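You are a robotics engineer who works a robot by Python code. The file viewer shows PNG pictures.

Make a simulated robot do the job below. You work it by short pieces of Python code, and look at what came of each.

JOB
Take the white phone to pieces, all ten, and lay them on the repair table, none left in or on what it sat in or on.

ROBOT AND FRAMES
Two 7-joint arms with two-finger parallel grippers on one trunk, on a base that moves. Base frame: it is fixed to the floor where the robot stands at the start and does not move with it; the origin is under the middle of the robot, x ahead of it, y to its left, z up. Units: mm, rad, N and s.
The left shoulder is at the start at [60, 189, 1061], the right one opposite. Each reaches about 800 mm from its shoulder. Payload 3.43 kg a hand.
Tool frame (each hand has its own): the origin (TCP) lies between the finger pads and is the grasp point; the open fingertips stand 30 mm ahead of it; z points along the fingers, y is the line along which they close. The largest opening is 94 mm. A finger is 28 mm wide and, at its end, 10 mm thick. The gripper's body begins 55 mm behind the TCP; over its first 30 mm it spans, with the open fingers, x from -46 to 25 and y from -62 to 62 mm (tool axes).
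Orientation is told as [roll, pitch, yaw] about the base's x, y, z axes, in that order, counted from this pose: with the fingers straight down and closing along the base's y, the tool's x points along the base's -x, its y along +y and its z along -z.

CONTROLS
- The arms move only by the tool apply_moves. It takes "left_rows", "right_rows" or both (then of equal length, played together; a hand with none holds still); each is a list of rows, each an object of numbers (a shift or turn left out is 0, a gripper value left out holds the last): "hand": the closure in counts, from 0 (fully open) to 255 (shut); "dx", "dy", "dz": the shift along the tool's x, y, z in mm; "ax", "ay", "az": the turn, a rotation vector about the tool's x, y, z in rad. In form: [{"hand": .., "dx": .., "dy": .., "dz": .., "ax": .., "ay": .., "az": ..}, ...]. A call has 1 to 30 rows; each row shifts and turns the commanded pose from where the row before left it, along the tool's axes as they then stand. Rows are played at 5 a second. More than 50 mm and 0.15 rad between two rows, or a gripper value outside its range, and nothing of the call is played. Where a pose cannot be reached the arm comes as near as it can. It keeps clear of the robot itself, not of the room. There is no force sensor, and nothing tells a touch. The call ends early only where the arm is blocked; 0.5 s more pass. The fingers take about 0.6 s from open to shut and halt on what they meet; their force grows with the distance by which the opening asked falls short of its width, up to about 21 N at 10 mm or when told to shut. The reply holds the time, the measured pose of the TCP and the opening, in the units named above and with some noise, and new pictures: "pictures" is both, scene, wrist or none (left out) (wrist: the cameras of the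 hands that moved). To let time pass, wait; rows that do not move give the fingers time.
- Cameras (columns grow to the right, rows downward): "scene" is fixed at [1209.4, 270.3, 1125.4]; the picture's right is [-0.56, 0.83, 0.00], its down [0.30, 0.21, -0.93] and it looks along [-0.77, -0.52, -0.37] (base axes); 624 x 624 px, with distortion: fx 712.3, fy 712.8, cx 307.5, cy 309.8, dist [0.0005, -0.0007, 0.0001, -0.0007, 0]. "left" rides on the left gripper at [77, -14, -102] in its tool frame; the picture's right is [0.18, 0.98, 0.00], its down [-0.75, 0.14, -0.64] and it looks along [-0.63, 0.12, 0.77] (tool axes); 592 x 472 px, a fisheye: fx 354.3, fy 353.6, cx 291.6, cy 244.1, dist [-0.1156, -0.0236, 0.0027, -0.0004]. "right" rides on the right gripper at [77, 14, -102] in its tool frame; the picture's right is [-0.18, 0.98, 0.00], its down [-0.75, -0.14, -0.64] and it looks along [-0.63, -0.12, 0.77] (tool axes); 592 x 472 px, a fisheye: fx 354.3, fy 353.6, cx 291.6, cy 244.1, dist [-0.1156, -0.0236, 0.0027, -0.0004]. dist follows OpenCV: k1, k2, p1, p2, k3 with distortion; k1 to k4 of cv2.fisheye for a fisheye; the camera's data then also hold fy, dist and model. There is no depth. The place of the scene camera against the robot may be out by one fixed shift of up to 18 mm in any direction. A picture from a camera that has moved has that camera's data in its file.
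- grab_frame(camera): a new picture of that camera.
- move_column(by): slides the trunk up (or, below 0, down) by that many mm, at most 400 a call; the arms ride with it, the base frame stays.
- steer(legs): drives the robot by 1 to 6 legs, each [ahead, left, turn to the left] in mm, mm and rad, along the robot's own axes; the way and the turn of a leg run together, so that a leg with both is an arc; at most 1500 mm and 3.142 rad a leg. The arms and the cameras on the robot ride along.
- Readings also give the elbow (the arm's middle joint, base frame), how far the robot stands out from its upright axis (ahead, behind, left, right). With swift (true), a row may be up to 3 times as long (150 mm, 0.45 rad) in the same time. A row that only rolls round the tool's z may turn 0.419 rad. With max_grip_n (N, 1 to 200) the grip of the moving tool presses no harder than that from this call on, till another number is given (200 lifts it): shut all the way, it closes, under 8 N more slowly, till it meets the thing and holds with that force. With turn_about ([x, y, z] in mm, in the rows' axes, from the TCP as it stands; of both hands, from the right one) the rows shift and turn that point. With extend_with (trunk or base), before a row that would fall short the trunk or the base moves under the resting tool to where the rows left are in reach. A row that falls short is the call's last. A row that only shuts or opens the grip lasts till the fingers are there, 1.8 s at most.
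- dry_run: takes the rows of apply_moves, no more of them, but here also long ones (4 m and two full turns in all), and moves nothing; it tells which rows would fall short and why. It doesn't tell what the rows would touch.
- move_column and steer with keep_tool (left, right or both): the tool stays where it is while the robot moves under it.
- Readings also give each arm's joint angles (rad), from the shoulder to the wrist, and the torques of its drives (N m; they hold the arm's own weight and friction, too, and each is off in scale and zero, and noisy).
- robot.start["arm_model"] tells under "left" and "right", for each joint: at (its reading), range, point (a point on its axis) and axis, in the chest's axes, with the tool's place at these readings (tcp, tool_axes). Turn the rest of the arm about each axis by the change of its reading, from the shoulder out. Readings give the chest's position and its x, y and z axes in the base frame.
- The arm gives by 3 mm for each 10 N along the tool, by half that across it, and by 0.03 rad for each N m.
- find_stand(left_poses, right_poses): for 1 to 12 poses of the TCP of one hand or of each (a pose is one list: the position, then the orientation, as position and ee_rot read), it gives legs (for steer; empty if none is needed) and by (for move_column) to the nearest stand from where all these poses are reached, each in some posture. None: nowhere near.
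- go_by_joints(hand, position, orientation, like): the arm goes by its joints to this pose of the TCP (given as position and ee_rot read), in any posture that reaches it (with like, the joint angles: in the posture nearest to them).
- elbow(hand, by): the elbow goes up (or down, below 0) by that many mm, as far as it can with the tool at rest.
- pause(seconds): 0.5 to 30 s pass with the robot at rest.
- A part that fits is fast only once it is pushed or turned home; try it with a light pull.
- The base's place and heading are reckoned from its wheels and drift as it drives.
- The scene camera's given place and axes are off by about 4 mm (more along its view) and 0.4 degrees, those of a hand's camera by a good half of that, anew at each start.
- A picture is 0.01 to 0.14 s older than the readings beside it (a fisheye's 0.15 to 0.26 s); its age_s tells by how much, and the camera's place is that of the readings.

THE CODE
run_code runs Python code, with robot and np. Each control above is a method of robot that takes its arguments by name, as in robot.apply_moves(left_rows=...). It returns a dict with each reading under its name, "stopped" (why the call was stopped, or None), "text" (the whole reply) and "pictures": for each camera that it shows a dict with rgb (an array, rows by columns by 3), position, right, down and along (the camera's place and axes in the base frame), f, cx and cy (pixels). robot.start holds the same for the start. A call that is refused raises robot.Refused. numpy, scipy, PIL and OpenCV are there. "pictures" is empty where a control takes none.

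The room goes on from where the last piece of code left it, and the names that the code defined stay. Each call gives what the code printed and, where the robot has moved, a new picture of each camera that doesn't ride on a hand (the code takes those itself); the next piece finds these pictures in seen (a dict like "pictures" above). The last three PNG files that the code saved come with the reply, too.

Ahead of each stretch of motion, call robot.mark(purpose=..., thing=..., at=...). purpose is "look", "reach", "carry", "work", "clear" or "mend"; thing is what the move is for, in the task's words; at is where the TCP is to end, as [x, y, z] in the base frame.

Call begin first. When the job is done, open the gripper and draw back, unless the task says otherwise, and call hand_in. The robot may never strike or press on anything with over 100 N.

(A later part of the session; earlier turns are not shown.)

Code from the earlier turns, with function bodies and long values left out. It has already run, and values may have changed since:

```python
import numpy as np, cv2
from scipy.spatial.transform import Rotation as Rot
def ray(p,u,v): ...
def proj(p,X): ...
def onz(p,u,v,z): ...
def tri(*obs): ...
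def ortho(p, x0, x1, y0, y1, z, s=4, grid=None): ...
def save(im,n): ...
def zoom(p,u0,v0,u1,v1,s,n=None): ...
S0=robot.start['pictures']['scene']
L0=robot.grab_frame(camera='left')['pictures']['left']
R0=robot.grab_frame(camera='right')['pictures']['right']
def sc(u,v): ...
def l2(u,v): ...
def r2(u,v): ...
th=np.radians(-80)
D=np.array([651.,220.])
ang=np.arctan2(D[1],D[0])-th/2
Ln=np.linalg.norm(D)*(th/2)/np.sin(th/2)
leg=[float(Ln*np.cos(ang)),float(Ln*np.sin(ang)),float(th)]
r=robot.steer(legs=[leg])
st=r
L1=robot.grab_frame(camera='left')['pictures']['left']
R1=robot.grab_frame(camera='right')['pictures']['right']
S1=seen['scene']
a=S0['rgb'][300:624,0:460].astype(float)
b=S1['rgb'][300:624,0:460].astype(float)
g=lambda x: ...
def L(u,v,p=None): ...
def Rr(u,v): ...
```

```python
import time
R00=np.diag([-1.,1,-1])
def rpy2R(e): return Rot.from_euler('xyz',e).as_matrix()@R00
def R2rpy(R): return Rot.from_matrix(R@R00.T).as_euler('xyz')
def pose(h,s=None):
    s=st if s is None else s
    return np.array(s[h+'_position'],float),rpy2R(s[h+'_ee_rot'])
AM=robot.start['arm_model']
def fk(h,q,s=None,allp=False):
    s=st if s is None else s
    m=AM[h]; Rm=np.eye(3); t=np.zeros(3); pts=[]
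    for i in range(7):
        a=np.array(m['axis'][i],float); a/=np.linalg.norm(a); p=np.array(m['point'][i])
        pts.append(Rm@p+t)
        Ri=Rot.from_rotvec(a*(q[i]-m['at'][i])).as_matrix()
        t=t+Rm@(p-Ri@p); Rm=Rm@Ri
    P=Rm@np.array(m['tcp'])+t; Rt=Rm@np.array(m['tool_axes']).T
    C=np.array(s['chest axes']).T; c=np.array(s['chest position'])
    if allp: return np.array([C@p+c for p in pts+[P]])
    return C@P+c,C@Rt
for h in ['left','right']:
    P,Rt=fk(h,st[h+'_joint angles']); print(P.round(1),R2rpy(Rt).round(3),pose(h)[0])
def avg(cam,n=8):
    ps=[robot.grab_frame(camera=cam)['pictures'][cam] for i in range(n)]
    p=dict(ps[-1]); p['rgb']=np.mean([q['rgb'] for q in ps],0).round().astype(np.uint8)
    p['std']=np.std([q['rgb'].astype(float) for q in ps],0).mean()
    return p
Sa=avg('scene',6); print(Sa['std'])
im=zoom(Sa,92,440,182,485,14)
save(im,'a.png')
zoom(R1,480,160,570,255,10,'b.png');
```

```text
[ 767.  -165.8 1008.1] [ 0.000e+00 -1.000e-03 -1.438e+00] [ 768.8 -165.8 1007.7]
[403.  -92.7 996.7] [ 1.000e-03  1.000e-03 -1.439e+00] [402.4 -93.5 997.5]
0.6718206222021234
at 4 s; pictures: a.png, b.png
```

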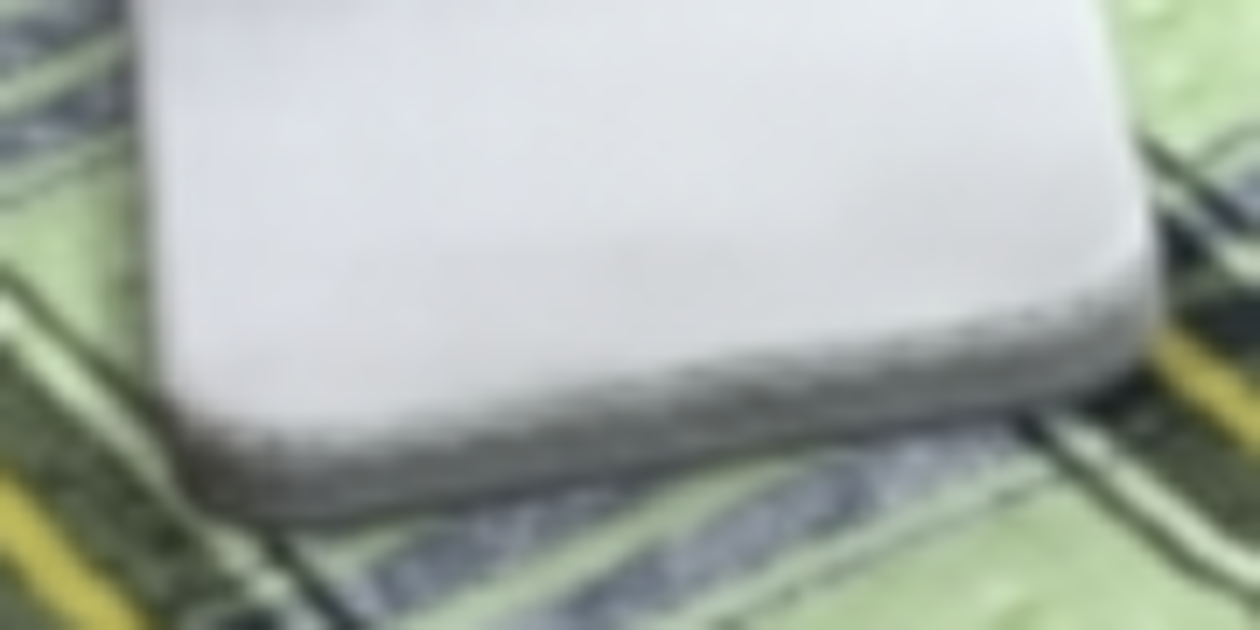

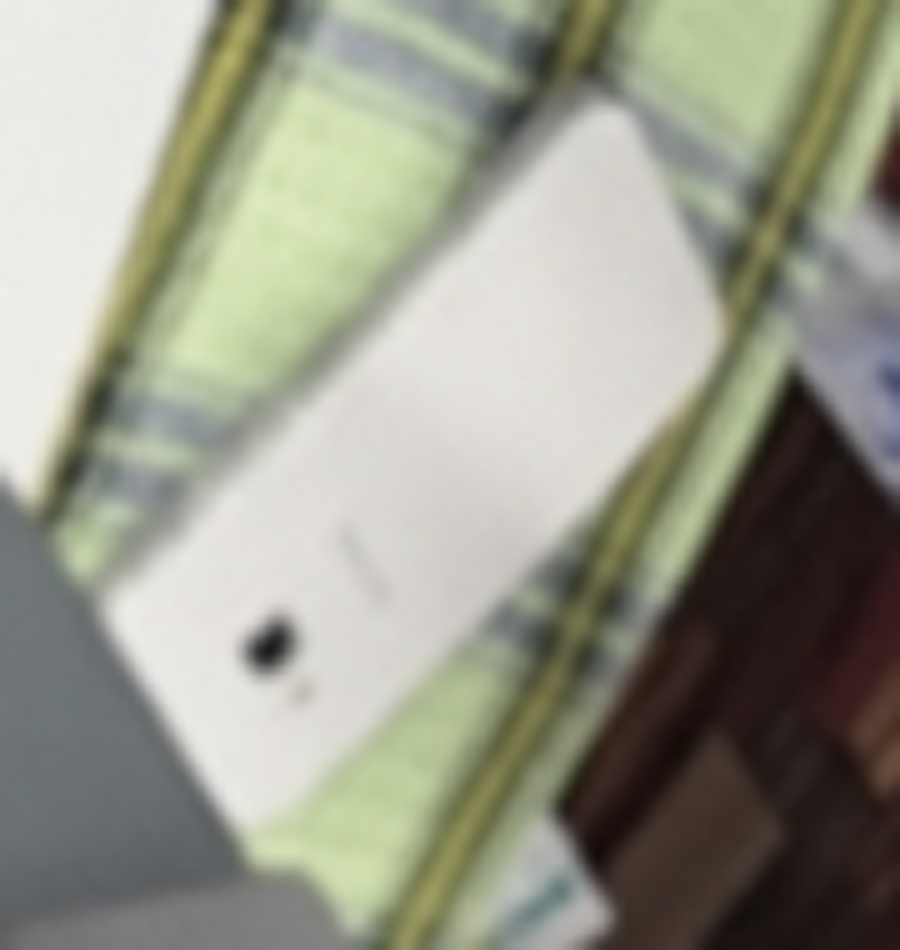

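```python
from scipy.spatial.transform import Slerp
cmd={h:pose(h) for h in ['left','right']}
grip={'left':0,'right':0}
def yawR(deg,tilt=0,roll=0):
    # tool down with yaw deg; tilt: turn about the tool's y; roll: turn about the tool's x
    return rpy2R([0,0,np.radians(deg)])@Rot.from_euler('y',np.radians(tilt)).as_matrix()@Rot.from_euler('x',np.radians(roll)).as_matrix()
def seg(P0,Ra,P1,Rb,step=40,astep=0.13,n=None,ease=False):
    d=np.linalg.norm(np.array(P1)-P0); a=Rot.from_matrix(Ra.T@Rb).as_rotvec()
    if n is None: n=max(1,int(np.ceil(max(d/step,np.linalg.norm(a)/astep)-1e-6)))
    out=[]
    for i in range(1,n+1):
        t=i/n
        if ease: t=0.5*t+0.5*(3*t*t-2*t**3)
        out.append((np.array(P0)+(np.array(P1)-P0)*t,Ra@Rot.from_rotvec(a*t).as_matrix()))
    return out
def torows(h,ps,hands=None,start=None):
    P,Rm=cmd[h] if start is None else start; rows=[]
    for i,(Q,Rq) in enumerate(ps):
        d=Rm.T@(Q-P); a=Rot.from_matrix(Rm.T@Rq).as_rotvec()
        row=dict(dx=float(d[0]),dy=float(d[1]),dz=float(d[2]),ax=float(a[0]),ay=float(a[1]),az=float(a[2]))
        if hands is not None and hands[i] is not None: row['hand']=float(hands[i])
        rows.append(row); P,Rm=Q,Rq
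    return rows
def plan(h,wps):
    # wps: list of dict(P,R,hand,step,n)
    P,Rm=cmd[h]; ps=[]; hs=[]; g=grip[h]
    for w in wps:
        Q=np.array(w.get('P',P),float); Rq=w.get('R',Rm)
        s=seg(P,Rm,Q,Rq,w.get('step',40),w.get('astep',0.13),w.get('n'),w.get('ease',False))
        g1=w.get('hand',g)
        for i in range(len(s)): hs.append(g+(g1-g)*(i+1)/len(s) if w.get('ramp',True) else g1)
        ps+=s; P,Rm,g=Q,Rq,g1
    return ps,hs
def show(r,hs=('left','right')):
    print('t',r['clock'],'stopped',r['stopped'],{k:r[k] for k in r if k not in robot.start and k not in('pictures',)})
    for h in hs:
        P,Rm=pose(h,r); e=Rot.from_matrix(cmd[h][1].T@Rm).as_rotvec()
        print(h,P,r[h+'_ee_rot'],'gap',r[h+'_finger_gap'],'err',(P-cmd[h][0]).round(1),e.round(3),'q',r[h+'_joint angles'],'tq',r[h+'_joint torques'])
log=[]
def go(left=None,right=None,dry=False,quiet=False,**kw):
    global st
    pl={h:plan(h,w) for h,w in (('left',left),('right',right)) if w}
    n=max(len(v[0]) for v in pl.values())
    for h,(ps,hs) in pl.items():
        while len(ps)<n: ps.append(ps[-1]); hs.append(hs[-1])
    if dry:
        r=robot.dry_run(**{h+'_rows':torows(h,*pl[h])[:30] for h in pl}); print(r['text']); return r
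    for i in range(0,n,30):
        r=robot.apply_moves(**{h+'_rows':torows(h,pl[h][0][i:i+30],pl[h][1][i:i+30]) for h in pl},**kw)
        for h in pl:
            cmd[h]=pl[h][0][i:i+30][-1]; grip[h]=pl[h][1][i:i+30][-1]
        st=r; log.append({k:v for k,v in r.items() if k!='pictures'})
        if r['stopped']: break
    if not quiet: show(r,list(pl))
    return r
def cnt(gap): return float(np.clip(255*(1-gap/94.),0,255))
pics={}
def snap(cam,name,n=3):
    p=avg(cam,n); p['st']={k:v for k,v in st.items() if k!='pictures'}; pics[name]=p; return p
pics['L1']=L1; pics['R1']=R1
for p in (L1,R1): p['st']={k:v for k,v in st.items() if k!='pictures'}
ax=np.array([np.cos(np.radians(50)),np.sin(np.radians(50)),0]); C0=np.array([752.6,-258,739])
tgt=C0+ax*35+[0,0,110]
go(left=[dict(P=tgt,R=yawR(-130),ease=True,step=35,astep=0.11)],dry=True)
robot.mark(purpose='reach',thing='back cover of the white phone',at=tgt.tolist())
go(left=[dict(P=tgt,R=yawR(-130),ease=True,step=35,astep=0.11)])
L2=snap('left','L2')
zoom(L2,0,0,592,472,2,'left.png');
```

```text
every row is in reach
t 6.9 stopped None {"left joints allow a turn about the tool's z of": [2.443, -3.491]}
left [ 772.8 -232.3  849.7] [0.005, 0.001, -2.269] gap 93.8 err [-2.3 -1.1  0.7] [-0.005  0.001  0.   ] q [-0.318, 0.628, 0.344, 1.52, -0.005, 0.648, -0.508] tq [0.34, -13.93, -9.58, -3.26, 0.01, 0.05, 0.09]
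at 7 s; pictures: scene, left.png
```

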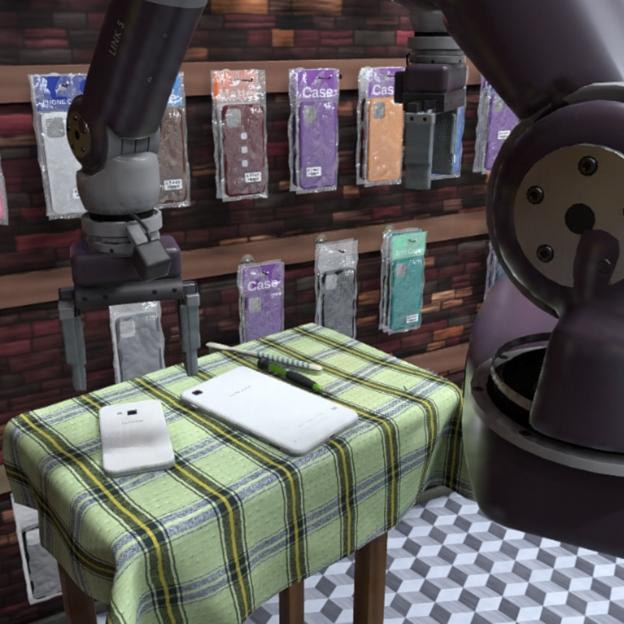

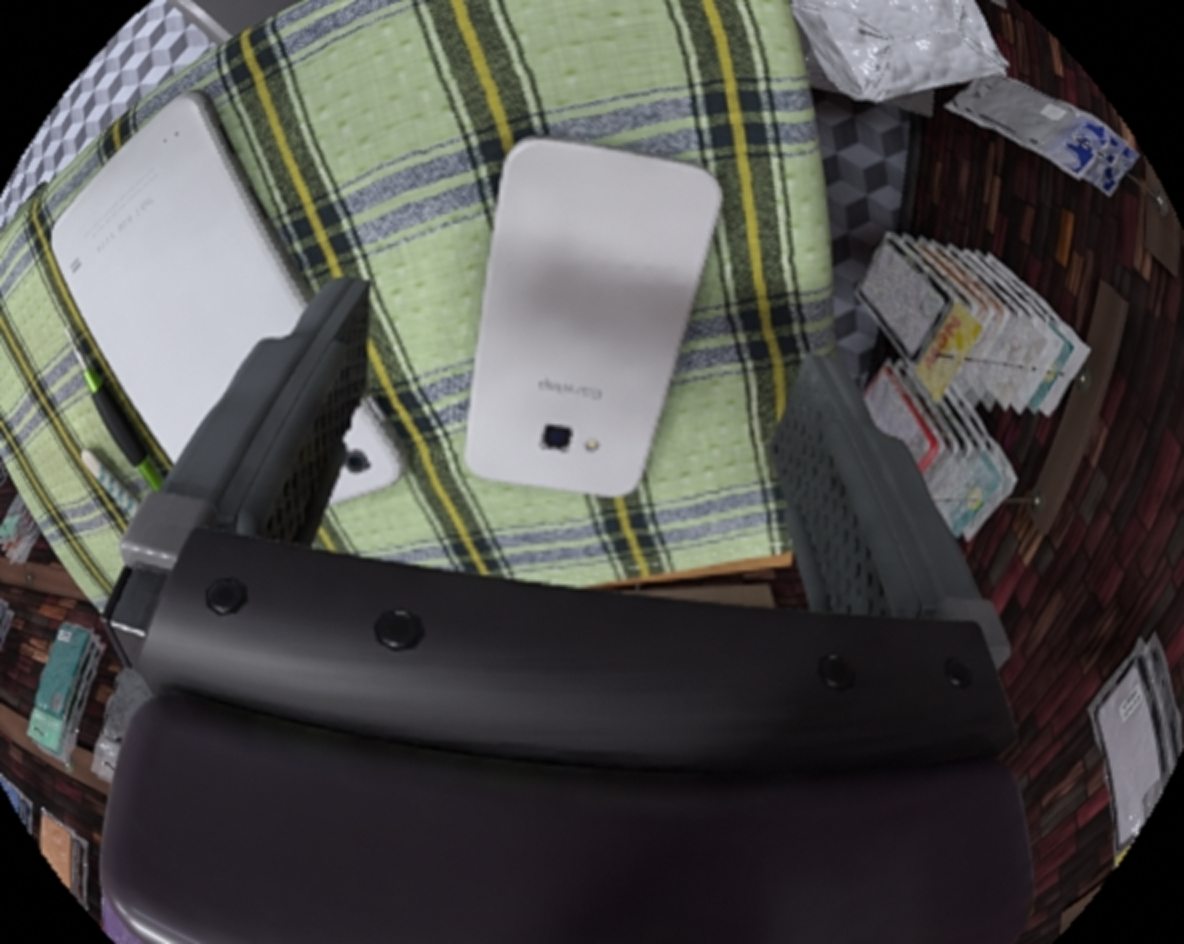

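```python
for i in range(3):
    p=robot.grab_frame(camera='left')['pictures']['left']; print(p['position'],p['right'],p['along'],p['age_s'])
def camtool(p,h):
    P,Rm=pose(h,p['st']); return Rm.T@(p['position']-P), Rm.T@np.array([p['right'],p['down'],p['along']]).T
for n,h in (('L1','left'),('L2','left'),('R1','right')): print(n,[np.round(x,3) for x in camtool(pics[n],h)])
def drawpts(p,pts,s=4,box=None,col=(255,0,0),lines=False,im=None):
    if box is None: box=(0,0,p['rgb'].shape[1],p['rgb'].shape[0])
    if im is None: im=zoom(p,*box,s).copy()
    uv=(proj(p,pts)-box[:2]+.5)*s-.5
    if lines:
        cv2.polylines(im,[np.round(uv*16).astype(np.int32)],False,col,1,cv2.LINE_AA,4)
    else:
        for u,v in uv.reshape(-1,2): cv2.drawMarker(im,(int(round(u)),int(round(v))),col,cv2.MARKER_CROSS,9,1)
    return im
P,Rm=pose('left')
pts=np.array([[x,y,z] for x in (-14,14) for y in(-57,-47,47,57) for z in (30,0)])@Rm.T+P
im=drawpts(L2,pts,4,(120,110,460,290))
save(np.clip(im.astype(float)*1.5,0,255).astype(np.uint8),'a.png')
save(ortho(L2,660,860,-370,-160,738,s=5,grid=20),'b.png')
```

```text
[ 812.6 -164.4  949.7] [ 0.8723 -0.4889  0.0014] [-0.3124 -0.5597 -0.7675] 0.243
[ 812.6 -164.4  949.7] [ 0.8723 -0.4889  0.0014] [-0.3124 -0.5597 -0.7675] 0.243
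[ 812.6 -164.4  949.7] [ 0.8723 -0.4889  0.0014] [-0.3124 -0.5597 -0.7675] 0.243
L1 [array([  76.458,  -15.728, -101.403]), array([[ 0.185, -0.753, -0.631],
       [ 0.983,  0.142,  0.119],
       [ 0.   , -0.643,  0.766]])]
L2 [array([ 77.696, -12.663, -99.987]), array([[ 0.186, -0.754, -0.63 ],
       [ 0.982,  0.145,  0.117],
       [ 0.004, -0.641,  0.767]])]
R1 [array([  77.078,   15.349, -100.992]), array([[-0.184, -0.753, -0.632],
       [ 0.983, -0.141, -0.118],
       [-0.   , -0.643,  0.766]])]
at 7 s; pictures: a.png, b.png
```

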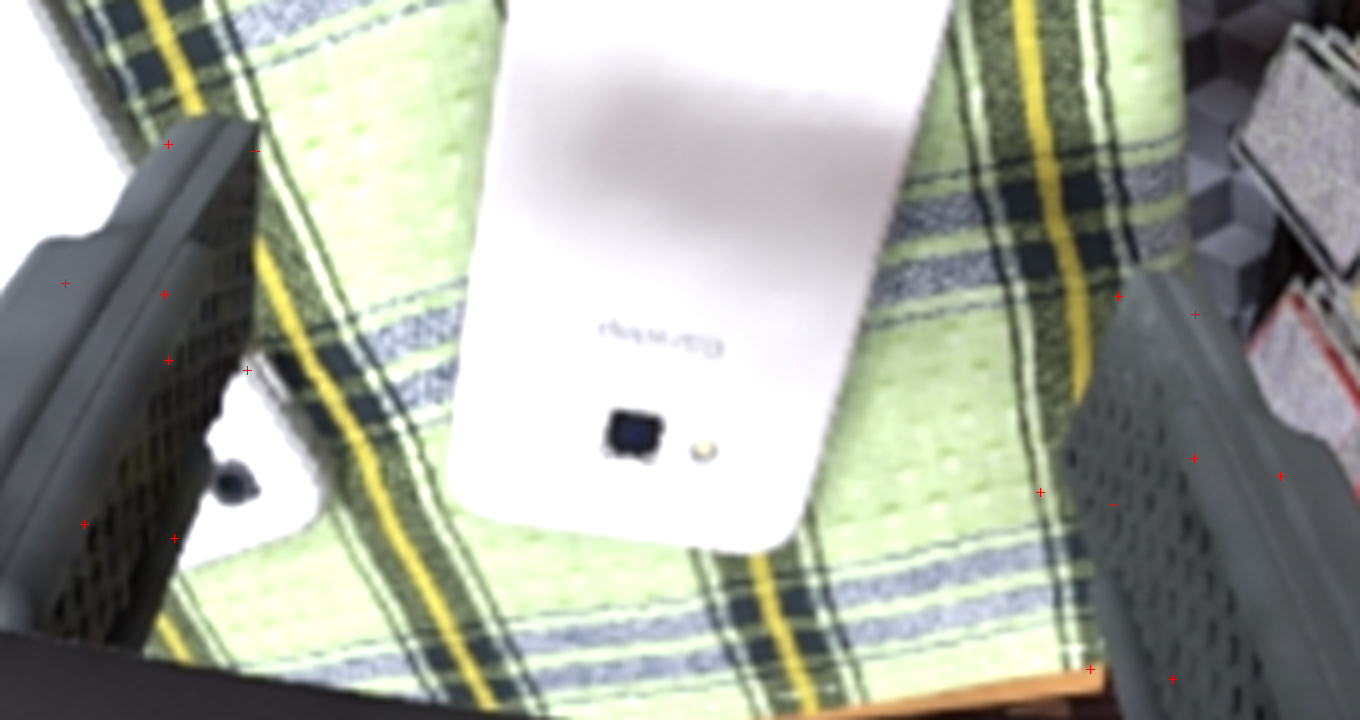

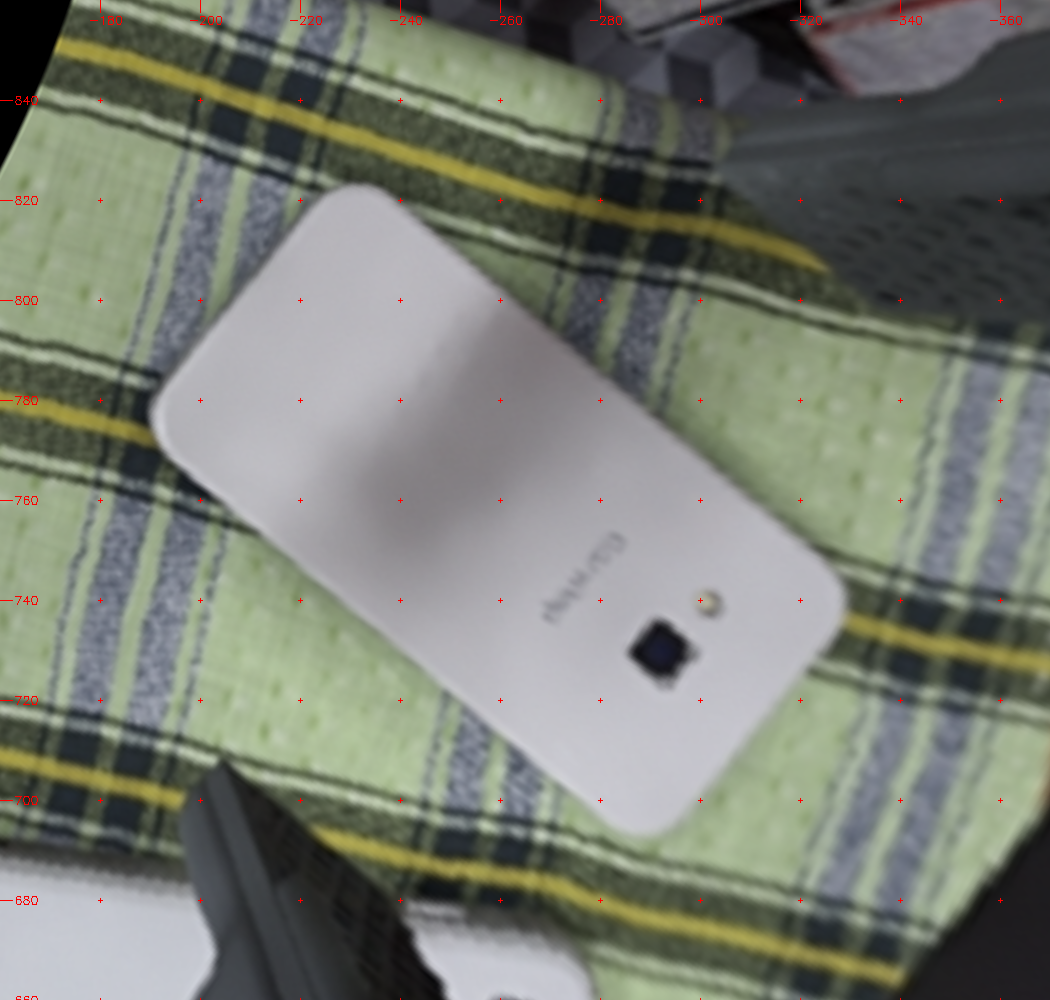

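```python
def gz(p,box,s=12,gain=1.0,gamma=1.0,step=10):
    im=zoom(p,*box,s).astype(float)/255
    im=(np.clip(im*gain,0,1)**gamma*255).astype(np.uint8).copy()
    for u in range(int(np.ceil(box[0]/step))*step,box[2],step):
        c=int((u-box[0]+.5)*s); cv2.line(im,(c,0),(c,8),(255,0,0),1); cv2.putText(im,str(u),(c-12,20),0,0.4,(255,0,0),1)
        for v in range(int(np.ceil(box[1]/step))*step,box[3],step):
            cv2.drawMarker(im,(c,int((v-box[1]+.5)*s)),(255,0,0),cv2.MARKER_CROSS,5,1)
    for v in range(int(np.ceil(box[1]/step))*step,box[3],step):
        c=int((v-box[1]+.5)*s); cv2.putText(im,str(v),(2,c+4),0,0.4,(255,0,0),1)
    return im
a=np.hstack([gz(L2,(150,130,200,230),9,1.3,0.7),gz(L2,(375,165,425,265),9,1.3,0.7),gz(L0,(375,165,425,265),9,1.3,0.7)])
save(a,'a.png')
a=np.hstack([gz(R1,(155,165,205,265),9,1.3,0.7),gz(R1,(385,130,435,230),9,1.3,0.7),gz(R0,(385,130,435,230),9,1.3,0.7)])
save(a,'b.png')
save(gz(seen['scene'],(50,270,215,410),7,1.2,0.8),'c.png')
```

```text
at 7 s; pictures: a.png, b.png, c.png
```

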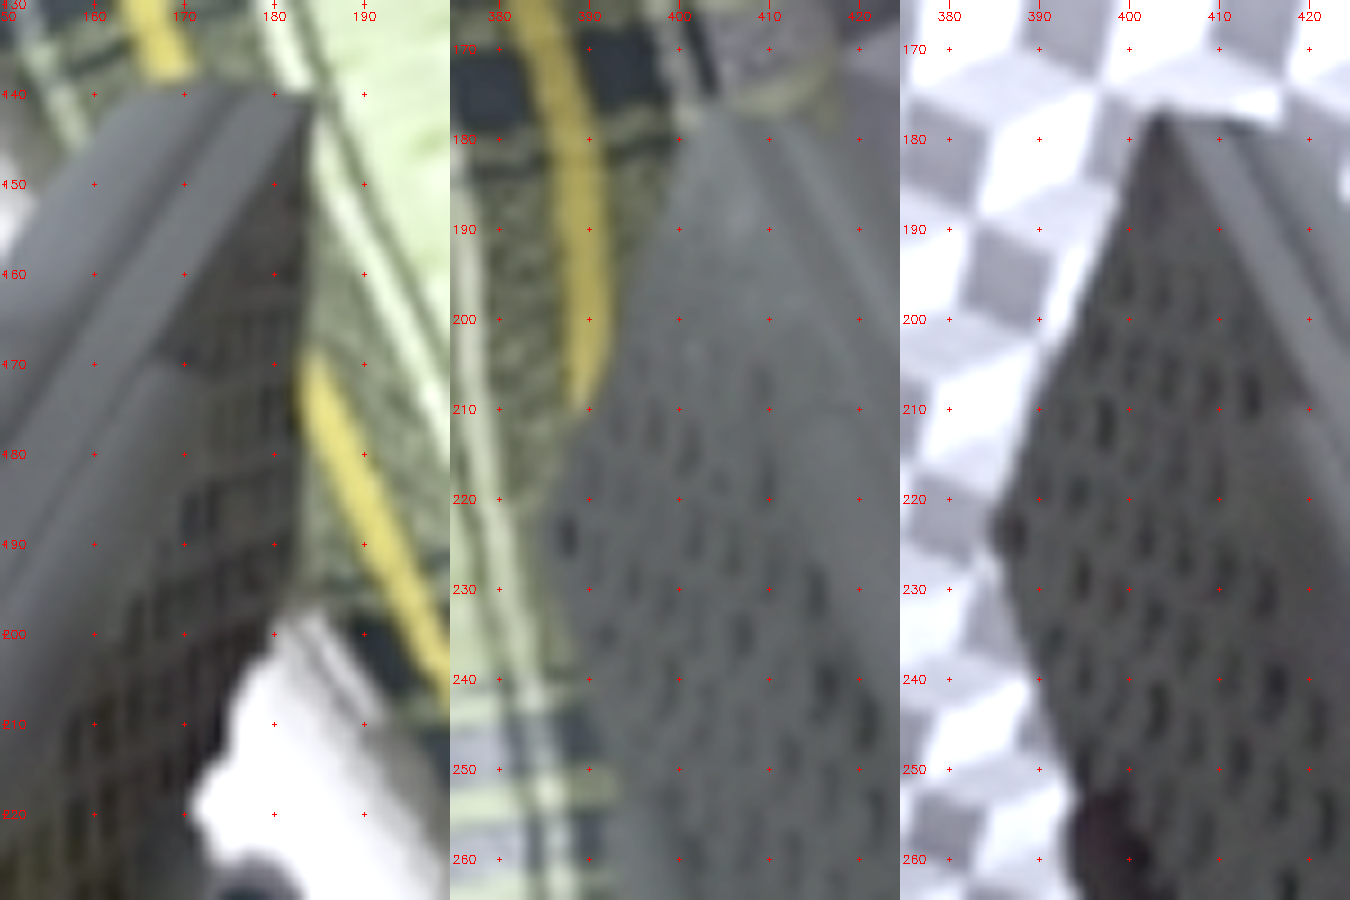

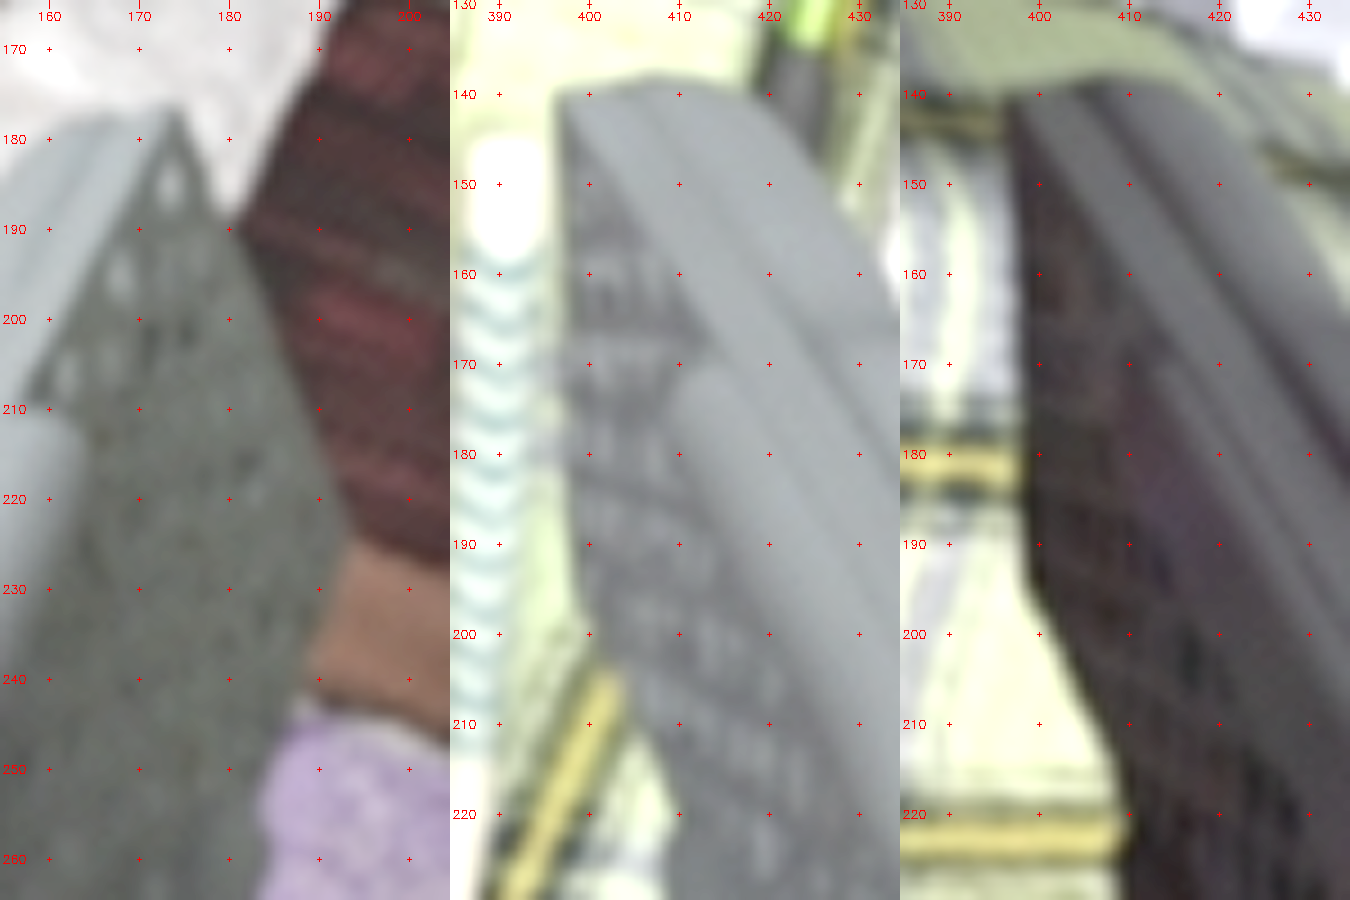

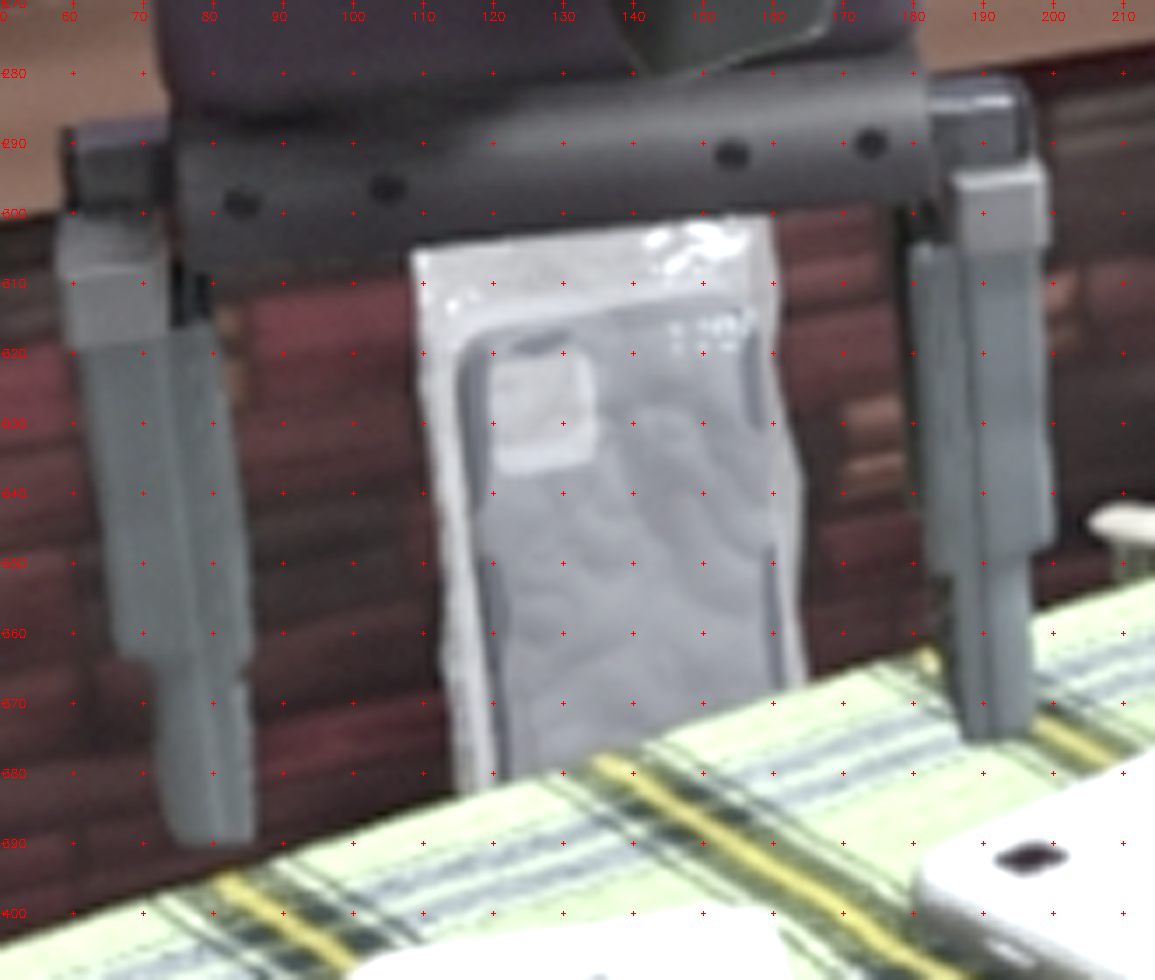

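```python
for i in range(5):
    r=robot.pause(seconds=0.5)
    p=robot.grab_frame(camera='left')['pictures']['left']
    P,Rt=fk('left',r['left_joint angles'],r)
    print(r['clock'],r['left_position'],r['left_ee_rot'],r['left_finger_gap'],p['position'],p['along'],P.round(1),r['left_joint torques'],r['chest position'],r['robot x, y, heading'])
st=r
```

```text
7.4 [772.8, -232.3, 849.6] [0.005, 0.001, -2.269] 93.8 [ 812.6 -164.5  949.6] [-0.3123 -0.5595 -0.7677] [ 773.6 -230.8  851.6] [0.2, -13.69, -9.42, -3.15, -0.03, -0.02, 0.07] [657.8, 230.8, 1061.5] [656.5, 230.1, -1.436]
7.9 [772.8, -232.4, 849.6] [0.005, 0.001, -2.269] 93.8 [ 812.6 -164.6  949.6] [-0.3123 -0.5595 -0.7677] [ 773.6 -230.8  851.6] [0.33, -13.6, -9.3, -3.2, -0.03, 0.01, 0.08] [657.8, 230.8, 1061.5] [656.5, 230.1, -1.436]
8.4 [772.8, -232.3, 849.6] [0.005, 0.001, -2.269] 93.8 [ 812.6 -164.5  949.6] [-0.3123 -0.5595 -0.7677] [ 773.6 -230.8  851.6] [0.29, -13.78, -9.59, -3.25, -0.01, 0.02, 0.11] [657.8, 230.8, 1061.5] [656.5, 230.1, -1.436]
8.9 [772.8, -232.3, 849.6] [0.005, 0.001, -2.269] 93.8 [ 812.6 -164.5  949.6] [-0.3123 -0.5595 -0.7677] [ 773.6 -230.8  851.6] [0.13, -13.44, -9.31, -3.01, -0.01, -0.03, 0.09] [657.8, 230.8, 1061.5] [656.5, 230.1, -1.436]
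9.5 [772.8, -232.3, 849.6] [0.005, 0.001, -2.269] 93.8 [ 812.6 -164.5  949.6] [-0.3123 -0.5595 -0.7677] [ 773.6 -230.8  851.6] [0.29, -13.67, -9.42, -3.15, 0.03, -0.03, 0.08] [657.8, 230.8, 1061.5] [656.5, 230.1, -1.436]
at 9 s; pictures: scene
```

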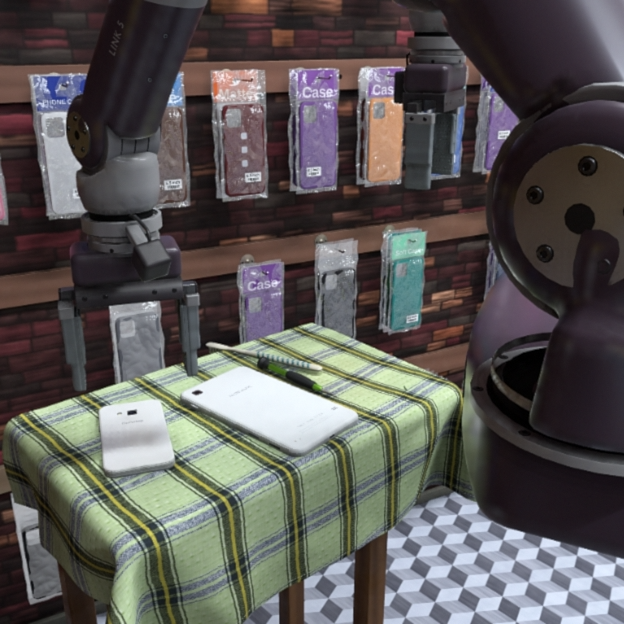

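```python
from scipy.optimize import least_squares
from matplotlib.path import Path as MPath
```

```text
Traceback (most recent call last):
  File "code12", line 3, in <module>
    from matplotlib.path import Path as MPath
ModuleNotFoundError: No module named 'matplotlib'
at 9 s; pictures: none, as the robot has not moved
```

```python
def rays(p,uv):
    uv=np.asarray(uv,float).reshape(-1,2)
    xd=np.stack([(uv[:,0]-p['cx'])/p['f'],(uv[:,1]-p['cy'])/p['fy']],1)
    if p['model']=='fisheye':
        td=np.linalg.norm(xd,axis=1); k=p['dist']; t=td.copy()
        for i in range(12):
            t-=(t*(1+k[0]*t**2+k[1]*t**4+k[2]*t**6+k[3]*t**8)-td)/(1+3*k[0]*t**2+5*k[1]*t**4+7*k[2]*t**6+9*k[3]*t**8)
        d=np.c_[xd*(np.sin(t)/np.maximum(td,1e-9))[:,None],np.cos(t)]
    else:
        K=np.array([[p['f'],0,p['cx']],[0,p['fy'],p['cy']],[0,0,1]])
        x=cv2.undistortPoints(uv[:,None,:],K,np.array(p['dist']))[:,0]; d=np.c_[x,np.ones(len(x))]
    w=d@np.array([p['right'],p['down'],p['along']]); return w/np.linalg.norm(w,axis=1)[:,None]
def onzs(p,uv,z):
    d=rays(p,uv); o=np.array(p['position']); return o+d*((z-o[2])/d[:,2])[:,None]
def Rc(p):
    M=np.array([p['right'],p['down'],p['along']]).T; U,_,V=np.linalg.svd(M); return U@V
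def adj(p,x):
    # x: shift (camera axes) and turn (camera axes)
    q=dict(p); M=Rc(p); q['position']=p['position']+M@x[:3]; M=M@Rot.from_rotvec(x[3:]).as_matrix()
    q['right'],q['down'],q['along']=M.T; return q
def nominal(h):
    s=1 if h=='left' else -1
    M=np.array([[s*.1848,.9828,0],[-.7535,s*.1417,-.642],[-.631,s*.1186,.7667]]).T
    U,_,V=np.linalg.svd(M); return np.array([77.,-14*s,-102]),U@V
def toolcam(h,x=None):
    c,M=nominal(h); p=dict(L1 if h=='left' else R1); p['position']=c; p['right'],p['down'],p['along']=M.T
    return p if x is None else adj(p,x)
def gripmask(h,gap):
    m=np.zeros((472,592),np.uint8); tc=toolcam(h)
    for s in(-1,1):
        pts=np.array([[x,s*(gap/2+y),z] for x in(-17,17) for y in(-4,20) for z in(34,0,-30,-55)])
        cv2.fillConvexPoly(m,cv2.convexHull(proj(tc,pts).astype(np.int32)),1)
    poly=np.array([[0,472],[0,300],[60,235],[110,255],[300,280],[500,295],[592,330],[592,472]])
    if h=='right': poly=poly*[-1,1]+[583,0]
    cv2.fillPoly(m,[poly.astype(np.int32)],1)
    vv,uu=np.mgrid[:472,:592]; m[np.hypot(uu-291.6,vv-244.1)>318]=1
    m[:3]=1;m[-3:]=1;m[:,:3]=1;m[:,-3:]=1
    return m
TABLE=np.array([(850,-150),(785,-380),(405,-265),(455,-40)],float)
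OBJ={'phone':np.array([(828,-232),(776,-184),(686,-287),(740,-335)],float),
     'tablet':np.array([(695,-85),(672,-283),(553,-270),(578,-72)],float),
     'tools':np.array([(570,-110),(545,-265),(535,-365),(505,-365),(495,-170),(545,-110)],float)}
X1,Y1,SC=900,0,2.0; NX,NY=int(530*SC),int(420*SC)
def xy2px(xy): xy=np.asarray(xy); return np.stack([(Y1-xy[...,1])*SC,(X1-xy[...,0])*SC],-1)
GX,GY=np.meshgrid(X1-np.arange(NX)/SC,Y1-np.arange(NY)/SC,indexing='ij')
def rect(p,z,objs=None):
    uv=proj(p,np.stack([GX,GY,np.full_like(GX,z)],-1)).astype(np.float32)
    g=cv2.cvtColor(p['rgb'],cv2.COLOR_RGB2GRAY).astype(np.float32)
    im=cv2.remap(g,uv[...,0],uv[...,1],cv2.INTER_CUBIC)
    gm=p.get('mask'); 
    if gm is None: gm=np.zeros(g.shape,np.uint8)
    bad=cv2.remap(gm,uv[...,0],uv[...,1],cv2.INTER_NEAREST,borderValue=1)
    dv=np.stack([GX,GY,np.full_like(GX,z)],-1)-p['position']; bad[(dv@p['along'])/np.linalg.norm(dv,axis=-1)<0.35]=1
    ok=np.zeros((NX,NY),np.uint8); cv2.fillPoly(ok,[xy2px(TABLE).astype(np.int32)],1)
    for o in (OBJ if objs is None else objs).values():
        top=p['position'][:2]+(o-p['position'][:2])*(p['position'][2]-z)/(p['position'][2]-z-13)
        cv2.fillConvexPoly(ok,cv2.convexHull(xy2px(np.r_[o,top]).astype(np.int32)),0)
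    ok[bad>0]=0
    return im,ok
def prep(im,sg=1.5):
    im=np.log(np.maximum(im,0)+25); return cv2.GaussianBlur(im,(0,0),sg)-cv2.GaussianBlur(im,(0,0),10)
def match(A,B,z,w=22,srch=12,stp=20):
    a,oa=rect(A,z); b,ob=rect(B,z); a=prep(a); b=prep(b)
    ok=cv2.erode(oa&ob,np.ones((2*w+1,2*w+1),np.uint8))
    ev=cv2.cornerMinEigenVal(cv2.GaussianBlur(a,(0,0),1.5),2*w-5)
    out=[]
    for i in range(w+srch,NX-w-srch,stp):
        for j in range(w+srch,NY-w-srch,stp):
            if not ok[i,j]: continue
            c=cv2.matchTemplate(b[i-w-srch:i+w+srch+1,j-w-srch:j+w+srch+1],a[i-w:i+w+1,j-w:j+w+1],cv2.TM_CCOEFF_NORMED)
            k=np.unravel_index(c.argmax(),c.shape)
            if c[k]<0.75 or min(k)==0 or max(k)==2*srch: continue
            n=c[k[0]-1:k[0]+2,k[1]-1:k[1]+2]
            g=np.array([n[2,1]-n[0,1],n[1,2]-n[1,0]])/2
            hxy=(n[2,2]+n[0,0]-n[0,2]-n[2,0])/4
            H=np.array([[n[2,1]+n[0,1]-2*n[1,1],hxy],[hxy,n[1,2]+n[1,0]-2*n[1,1]]])
            e=np.linalg.eigvalsh(-H)
            if e[0]<0.008 or e[0]/e[1]<0.12: continue
            d=np.array(k)-srch-np.linalg.solve(H,g)
            Xa=np.array([GX[i,j],GY[i,j],z]); Xb=Xa-[d[0]/SC,d[1]/SC,0]
            out.append(np.r_[proj(A,Xa),proj(B,Xb)])
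    return np.array(out).reshape(-1,4)
for n,h in (('L1','left'),('L2','left'),('R1','right')):
    pics[n]['mask']=gripmask(h,94); pics[n]['h']=h
pics['S']=dict(Sa); pics['S']['h']='scene'
TIP={'left':np.array([(184.8,140),(402.5,176.3),(182.7,194),(384.5,223)]),'right':np.array([(174,176),(396.3,140),(193.7,224),(398.5,194)])}
TIP3=np.array([(14,-47,30),(14,47,30),(-14,-47,30),(-14,47,30)],float)
for h in TIP: print(h,(proj(toolcam(h),TIP3)-TIP[h]).round(1))
for pr in (('L2','L1'),('L1','R1'),('L2','R1'),('L1','S')):
    m=match(pics[pr[0]],pics[pr[1]],729,srch=26 if 'S' in pr else 12)
    d=onzs(pics[pr[0]],m[:,:2],729)-onzs(pics[pr[1]],m[:,2:],729)
    print(pr,len(m),np.median(d,0).round(2),d.std(0).round(2))
```

```text
left [[ 1.8  4.4]
 [-2.2  3.5]
 [ 1.7  4.8]
 [-3.5  5.5]]
right [[8.9 3.8]
 [0.3 4.4]
 [8.5 4.5]
 [0.3 4.8]]
('L2', 'L1') 39 [ 4.82 -1.28  0.  ] [0.33 0.25 0.  ]
('L1', 'R1') 84 [0.23 1.01 0.  ] [1.21 1.05 0.  ]
('L2', 'R1') 28 [ 4.14 -0.06  0.  ] [0.92 0.82 0.  ]
Traceback (most recent call last):
  File "code13", line 92, in <module>
    d=onzs(pics[pr[0]],m[:,:2],729)-onzs(pics[pr[1]],m[:,2:],729)
                                    ~~~~^^^^^^^^^^^^^^^^^^^^^^^^^
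  File "code13", line 15, in onzs
    d=rays(p,uv); o=np.array(p['position']); return o+d*((z-o[2])/d[:,2])[:,None]
  File "code13", line 12, in rays
    x=cv2.undistortPoints(uv[:,None,:],K,np.array(p['dist']))[:,0]; d=np.c_[x,np.ones(len(x))]
      ~~~~~~~~~~~~~~~~~~~^^^^^^^^^^^^^^^^^^^^^^^^^^^^^^^^^^^^
cv2.error: OpenCV(4.12.0) /io/opencv/modules/calib3d/src/undistort.dispatch.cpp:347: error: (-215:Assertion failed) CV_IS_MAT(_src) && CV_IS_MAT(_dst) && (_src->rows == 1 || _src->cols == 1) && (_dst->rows == 1 || _dst->cols == 1) && _src->cols + _src->rows - 1 == _dst->rows + _dst->cols - 1 && (CV_MAT_TYPE(_src->type) == CV_32FC2 || CV_MAT_TYPE(_src->type) == CV_64FC2) && (CV_MAT_TYPE(_dst->type) == CV_32FC2 || CV_MAT_TYPE(_dst->type) == CV_64FC2) in function 'cvUndistortPointsInternal'
at 9 s; pictures: none, as the robot has not moved
```

```python
def coarse(A,B,z,R=50):
    a,oa=rect(A,z); b,ob=rect(B,z); a=prep(a,3)*oa; b=prep(b,3)*ob
    c=cv2.matchTemplate(cv2.copyMakeBorder(b.astype(np.float32),R,R,R,R,0),a.astype(np.float32),cv2.TM_CCORR)
    k=np.unravel_index(c.argmax(),c.shape); return -(np.array(k)-R)/SC
d=coarse(pics['L1'],pics['S'],729); print(d)
pics['S']['position']=pics['S']['position']-np.r_[d,0]
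def BA(names,pairs,cur,z0,tipw=0.8,verbose=True):
    M={pr:match(cur[pr[0]],cur[pr[1]],z0) for pr in pairs}; M={k:v for k,v in M.items() if len(v)>=4}
    idx={n:16+6*i for i,n in enumerate(names)}
    def cams(x):
        out={}
        for n in names:
            p=pics[n]; q=adj(p,x[idx[n]:idx[n]+6])
            if p['h']!='scene': q=adj(q,x[0:6] if p['h']=='left' else x[6:12])
            out[n]=q
        return out
    def f(x):
        c=cams(x); r=[]
        for (a,b),m in M.items():
            e=(proj(c[b],onzs(c[a],m[:,:2],x[12]))-m[:,2:]).ravel()/0.35
            r.append(np.sign(e)*np.sqrt(2*(np.sqrt(1+e*e)-1)))
        for h,o in(('left',0),('right',6)):
            r.append(x[o:o+6]/np.array([1.5,1.5,2.5,.003,.003,.003]))
            T=TIP3+np.c_[np.sign(TIP3[:,0])*x[13],np.sign(TIP3[:,1])*x[14],np.full(4,x[15])]
            r.append((proj(toolcam(h,x[o:o+6]),T)-TIP[h]).ravel()/tipw)
        r.append(x[13:16]/np.array([.5,.7,.7]))
        for n in names:
            r.append(x[idx[n]:idx[n]+6]/(np.array([20,20,20,.03,.03,.03]) if pics[n]['h']=='scene' else np.array([.7,.7,.7,.0015,.0015,.0015])))
        return np.concatenate(r)
    x0=np.zeros(16+6*len(names)); x0[12]=z0
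    sc_=np.ones_like(x0)
    for o in [0,6]+list(idx.values()): sc_[o+3:o+6]=0.003
    s=least_squares(f,x0,x_scale=sc_); x=s.x; cov=np.linalg.inv(s.jac.T@s.jac); sd=np.sqrt(np.diag(cov))
    c=cams(x)
    if verbose:
        print('z',x[12].round(2),'+-',sd[12].round(2),'tip',x[13:16].round(2))
        print('mount L',x[:3].round(2),x[3:6].round(4),sd[:3].round(2),' R',x[6:9].round(2),x[9:12].round(4))
        for n in names: print(n,x[idx[n]:idx[n]+3].round(2),x[idx[n]+3:idx[n]+6].round(4))
        for (a,b),m in M.items(): print(a,b,len(m),np.median(np.abs(proj(c[b],onzs(c[a],m[:,:2],x[12]))-m[:,2:])).round(2),end='; ')
        print()
    return c,x
names=['L1','L2','R1','S']; pairs=[('L2','L1'),('L1','R1'),('L2','R1'),('L1','S'),('L2','S'),('R1','S')]
cur={n:pics[n] for n in names}; ZT=729
for it in range(3):
    cur,xb=BA(names,pairs,cur,ZT,verbose=it>0); ZT=xb[12]
```

```text
[ 19.  -15.5]
z 727.38 +- 1.42 tip [-0.54  0.48 -0.11]
mount L [-0.52  1.33  2.27] [-0.0036  0.001   0.0021] [0.31 0.5  1.26]  R [1.83 1.03 5.01] [-0.0013  0.0029 -0.0036]
L1 [ 0.88  0.89 -0.19] [-0.0004 -0.0007 -0.0001]
L2 [-0.93  0.13  0.61] [-0.001   0.0011  0.0003]
R1 [ 0.02 -0.4   0.11] [ 0.0002  0.0004 -0.0005]
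S [0. 0. 0.] [0. 0. 0.]
L2 L1 40 0.04; L1 R1 83 0.08; L2 R1 28 0.08; 
z 727.38 +- 1.42 tip [-0.54  0.48 -0.11]
mount L [-0.52  1.33  2.27] [-0.0037  0.001   0.002 ] [0.31 0.5  1.26]  R [1.83 1.02 5.01] [-0.0014  0.0029 -0.0036]
L1 [ 0.89  0.89 -0.2 ] [-0.0005 -0.0007 -0.0001]
L2 [-0.93  0.14  0.63] [-0.001   0.0011  0.0003]
R1 [ 0.03 -0.4   0.1 ] [ 0.0002  0.0004 -0.0005]
S [0. 0. 0.] [0. 0. 0.]
L2 L1 38 0.04; L1 R1 82 0.07; L2 R1 28 0.08;
at 9 s; pictures: none, as the robot has not moved
```

```python
pics['S']=dict(Sa); pics['S']['h']='scene'
save(np.hstack([ortho(pics['S'],380,920,-420,-20,727.4,s=1.7,grid=50),ortho(cur['L1'],380,920,-420,-20,727.4,s=1.7,grid=50)]),'a.png')
```

```text
at 9 s; pictures: a.png
```

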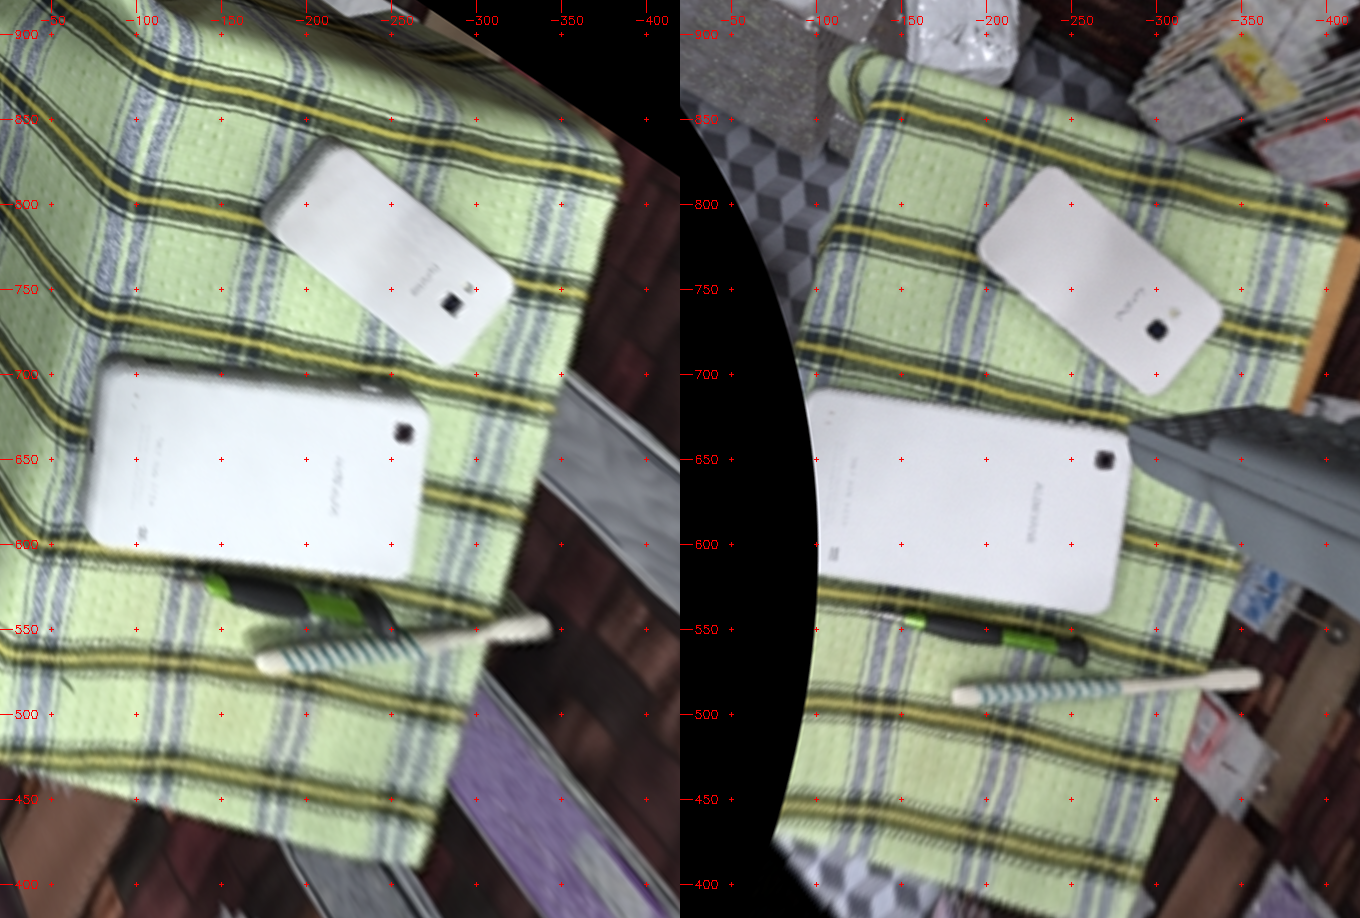

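```python
def o2w(c,r): return np.array([920-r/1.7,-20-c/1.7,727.4])
prs=[((300,124),(1025-680,150)),((430,153),(1158-680,184)),((240,345),(962-680,378)),((366,698),(1068-680,742)),((205,765),(905-680,810))]
uvs=np.array([proj(pics['S'],o2w(*a)) for a,b in prs]); Xs=np.array([o2w(*b) for a,b in prs])
s=least_squares(lambda x: np.r_[(proj(adj(pics['S'],x),Xs)-uvs).ravel(),x[:3]/20,x[3:]/.02],np.zeros(6))
print(s.x.round(3),s.fun.round(1))
cur['S']=adj(pics['S'],s.x)
for it in range(3):
    cur,xb=BA(names,pairs,cur,ZT,verbose=it>1); ZT=xb[12]
print(cur['S']['position'])
```

```text
[-3.1646e+01 -1.6792e+01 -6.9100e-01 -4.0000e-03  3.6000e-02  8.0000e-03] [ 0.5  0.4  0.   0.1 -1.7 -1.2  1.1  0.7  0.2 -0.1 -1.6 -0.8 -0.  -0.2
  1.8  0.4]
z 727.36 +- 1.38 tip [-0.56  0.42 -0.13]
mount L [-0.39  1.3   2.6 ] [-0.0035  0.0002  0.0015] [0.29 0.49 1.23]  R [1.89 1.12 5.09] [-0.0007  0.0026 -0.0038]
L1 [ 1.03  0.88 -0.05] [ 0.     -0.001  -0.0002]
L2 [-1.1   0.    0.67] [-0.0013  0.0012  0.0002]
R1 [-0.01 -0.18 -0.03] [ 0.0002  0.0002 -0.0006]
S [-20.48  -6.41  10.86] [0.0081 0.0262 0.0103]
L2 L1 40 0.04; L1 R1 83 0.07; L2 R1 29 0.07; L1 S 80 0.06; L2 S 43 0.06; R1 S 86 0.1; 
[1210.80840161  246.26027799 1127.3907347 ]
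at 9 s; pictures: none, as the robot has not moved
```

```python
def oview(p,C,ang,z,a=(-80,80),b=(-50,50),s=7,grid=10,gain=1.0,gamma=1.0):
    # picture right = +a (direction ang), picture up = +b (left of it)
    e1=np.array([np.cos(np.radians(ang)),np.sin(np.radians(ang)),0]); e2=np.array([-e1[1],e1[0],0])
    A,B=np.meshgrid(np.arange(a[0],a[1],1/s),np.arange(b[1],b[0],-1/s))
    X=np.array([C[0],C[1],z])+A[...,None]*e1+B[...,None]*e2
    uv=proj(p,X).astype(np.float32)
    im=cv2.remap(p['rgb'],uv[...,0],uv[...,1],cv2.INTER_CUBIC)
    im=(np.clip(im/255.*gain,0,1)**gamma*255).astype(np.uint8)
    if grid:
        for x in range(int(np.ceil(a[0]/grid))*grid,int(a[1]),grid):
            c=int(round((x-a[0])*s)); cv2.putText(im,str(x),(c-10,12),0,0.35,(255,0,0),1)
            for y in range(int(np.ceil(b[0]/grid))*grid,int(b[1]),grid):
                cv2.drawMarker(im,(c,int(round((b[1]-y)*s))),(255,0,0),cv2.MARKER_CROSS,5,1)
        for y in range(int(np.ceil(b[0]/grid))*grid,int(b[1]),grid):
            cv2.putText(im,str(y),(2,int((b[1]-y)*s)+4),0,0.35,(255,0,0),1)
    return im
def darkc(p,X,r=8):
    u,v=proj(p,X).round().astype(int); g=p['rgb'][v-r:v+r+1,u-r:u+r+1].astype(float).mean(2)
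    w=np.clip(np.percentile(g,85)*0.75-g,0,None); vv,uu=np.mgrid[v-r:v+r+1,u-r:u+r+1]
    return (p,(w*uu).sum()/w.sum(),(w*vv).sum()/w.sum())
X=np.array([727,-294,737.])
ob=[darkc(cur['L1'],X,8),darkc(cur['L2'],X,11),darkc(cur['R1'],X,6),darkc(cur['S'],X,6)]
print(tri(*ob),tri(*ob[:3]))
C0=np.array([755,-260,736.5])
save(np.vstack([oview(cur['L2'],C0,50,736.5,b=(-42,42)),oview(cur['L1'],C0,50,736.5,b=(-42,42))]),'a.png')
save(np.vstack([oview(cur['S'],C0,50,736.5,a=(-80,90),b=(-42,42)),oview(cur['R1'],C0,50,736.5,a=(-80,90),b=(-42,45))]),'b.png')
```

```text
(array([ 726.6, -295.4,  736.7]), array([0.2, 0.3, 0.1, 0.1])) (array([ 726.6, -295.4,  736.6]), array([0.2, 0.2, 0.2]))
at 9 s; pictures: a.png, b.png
```

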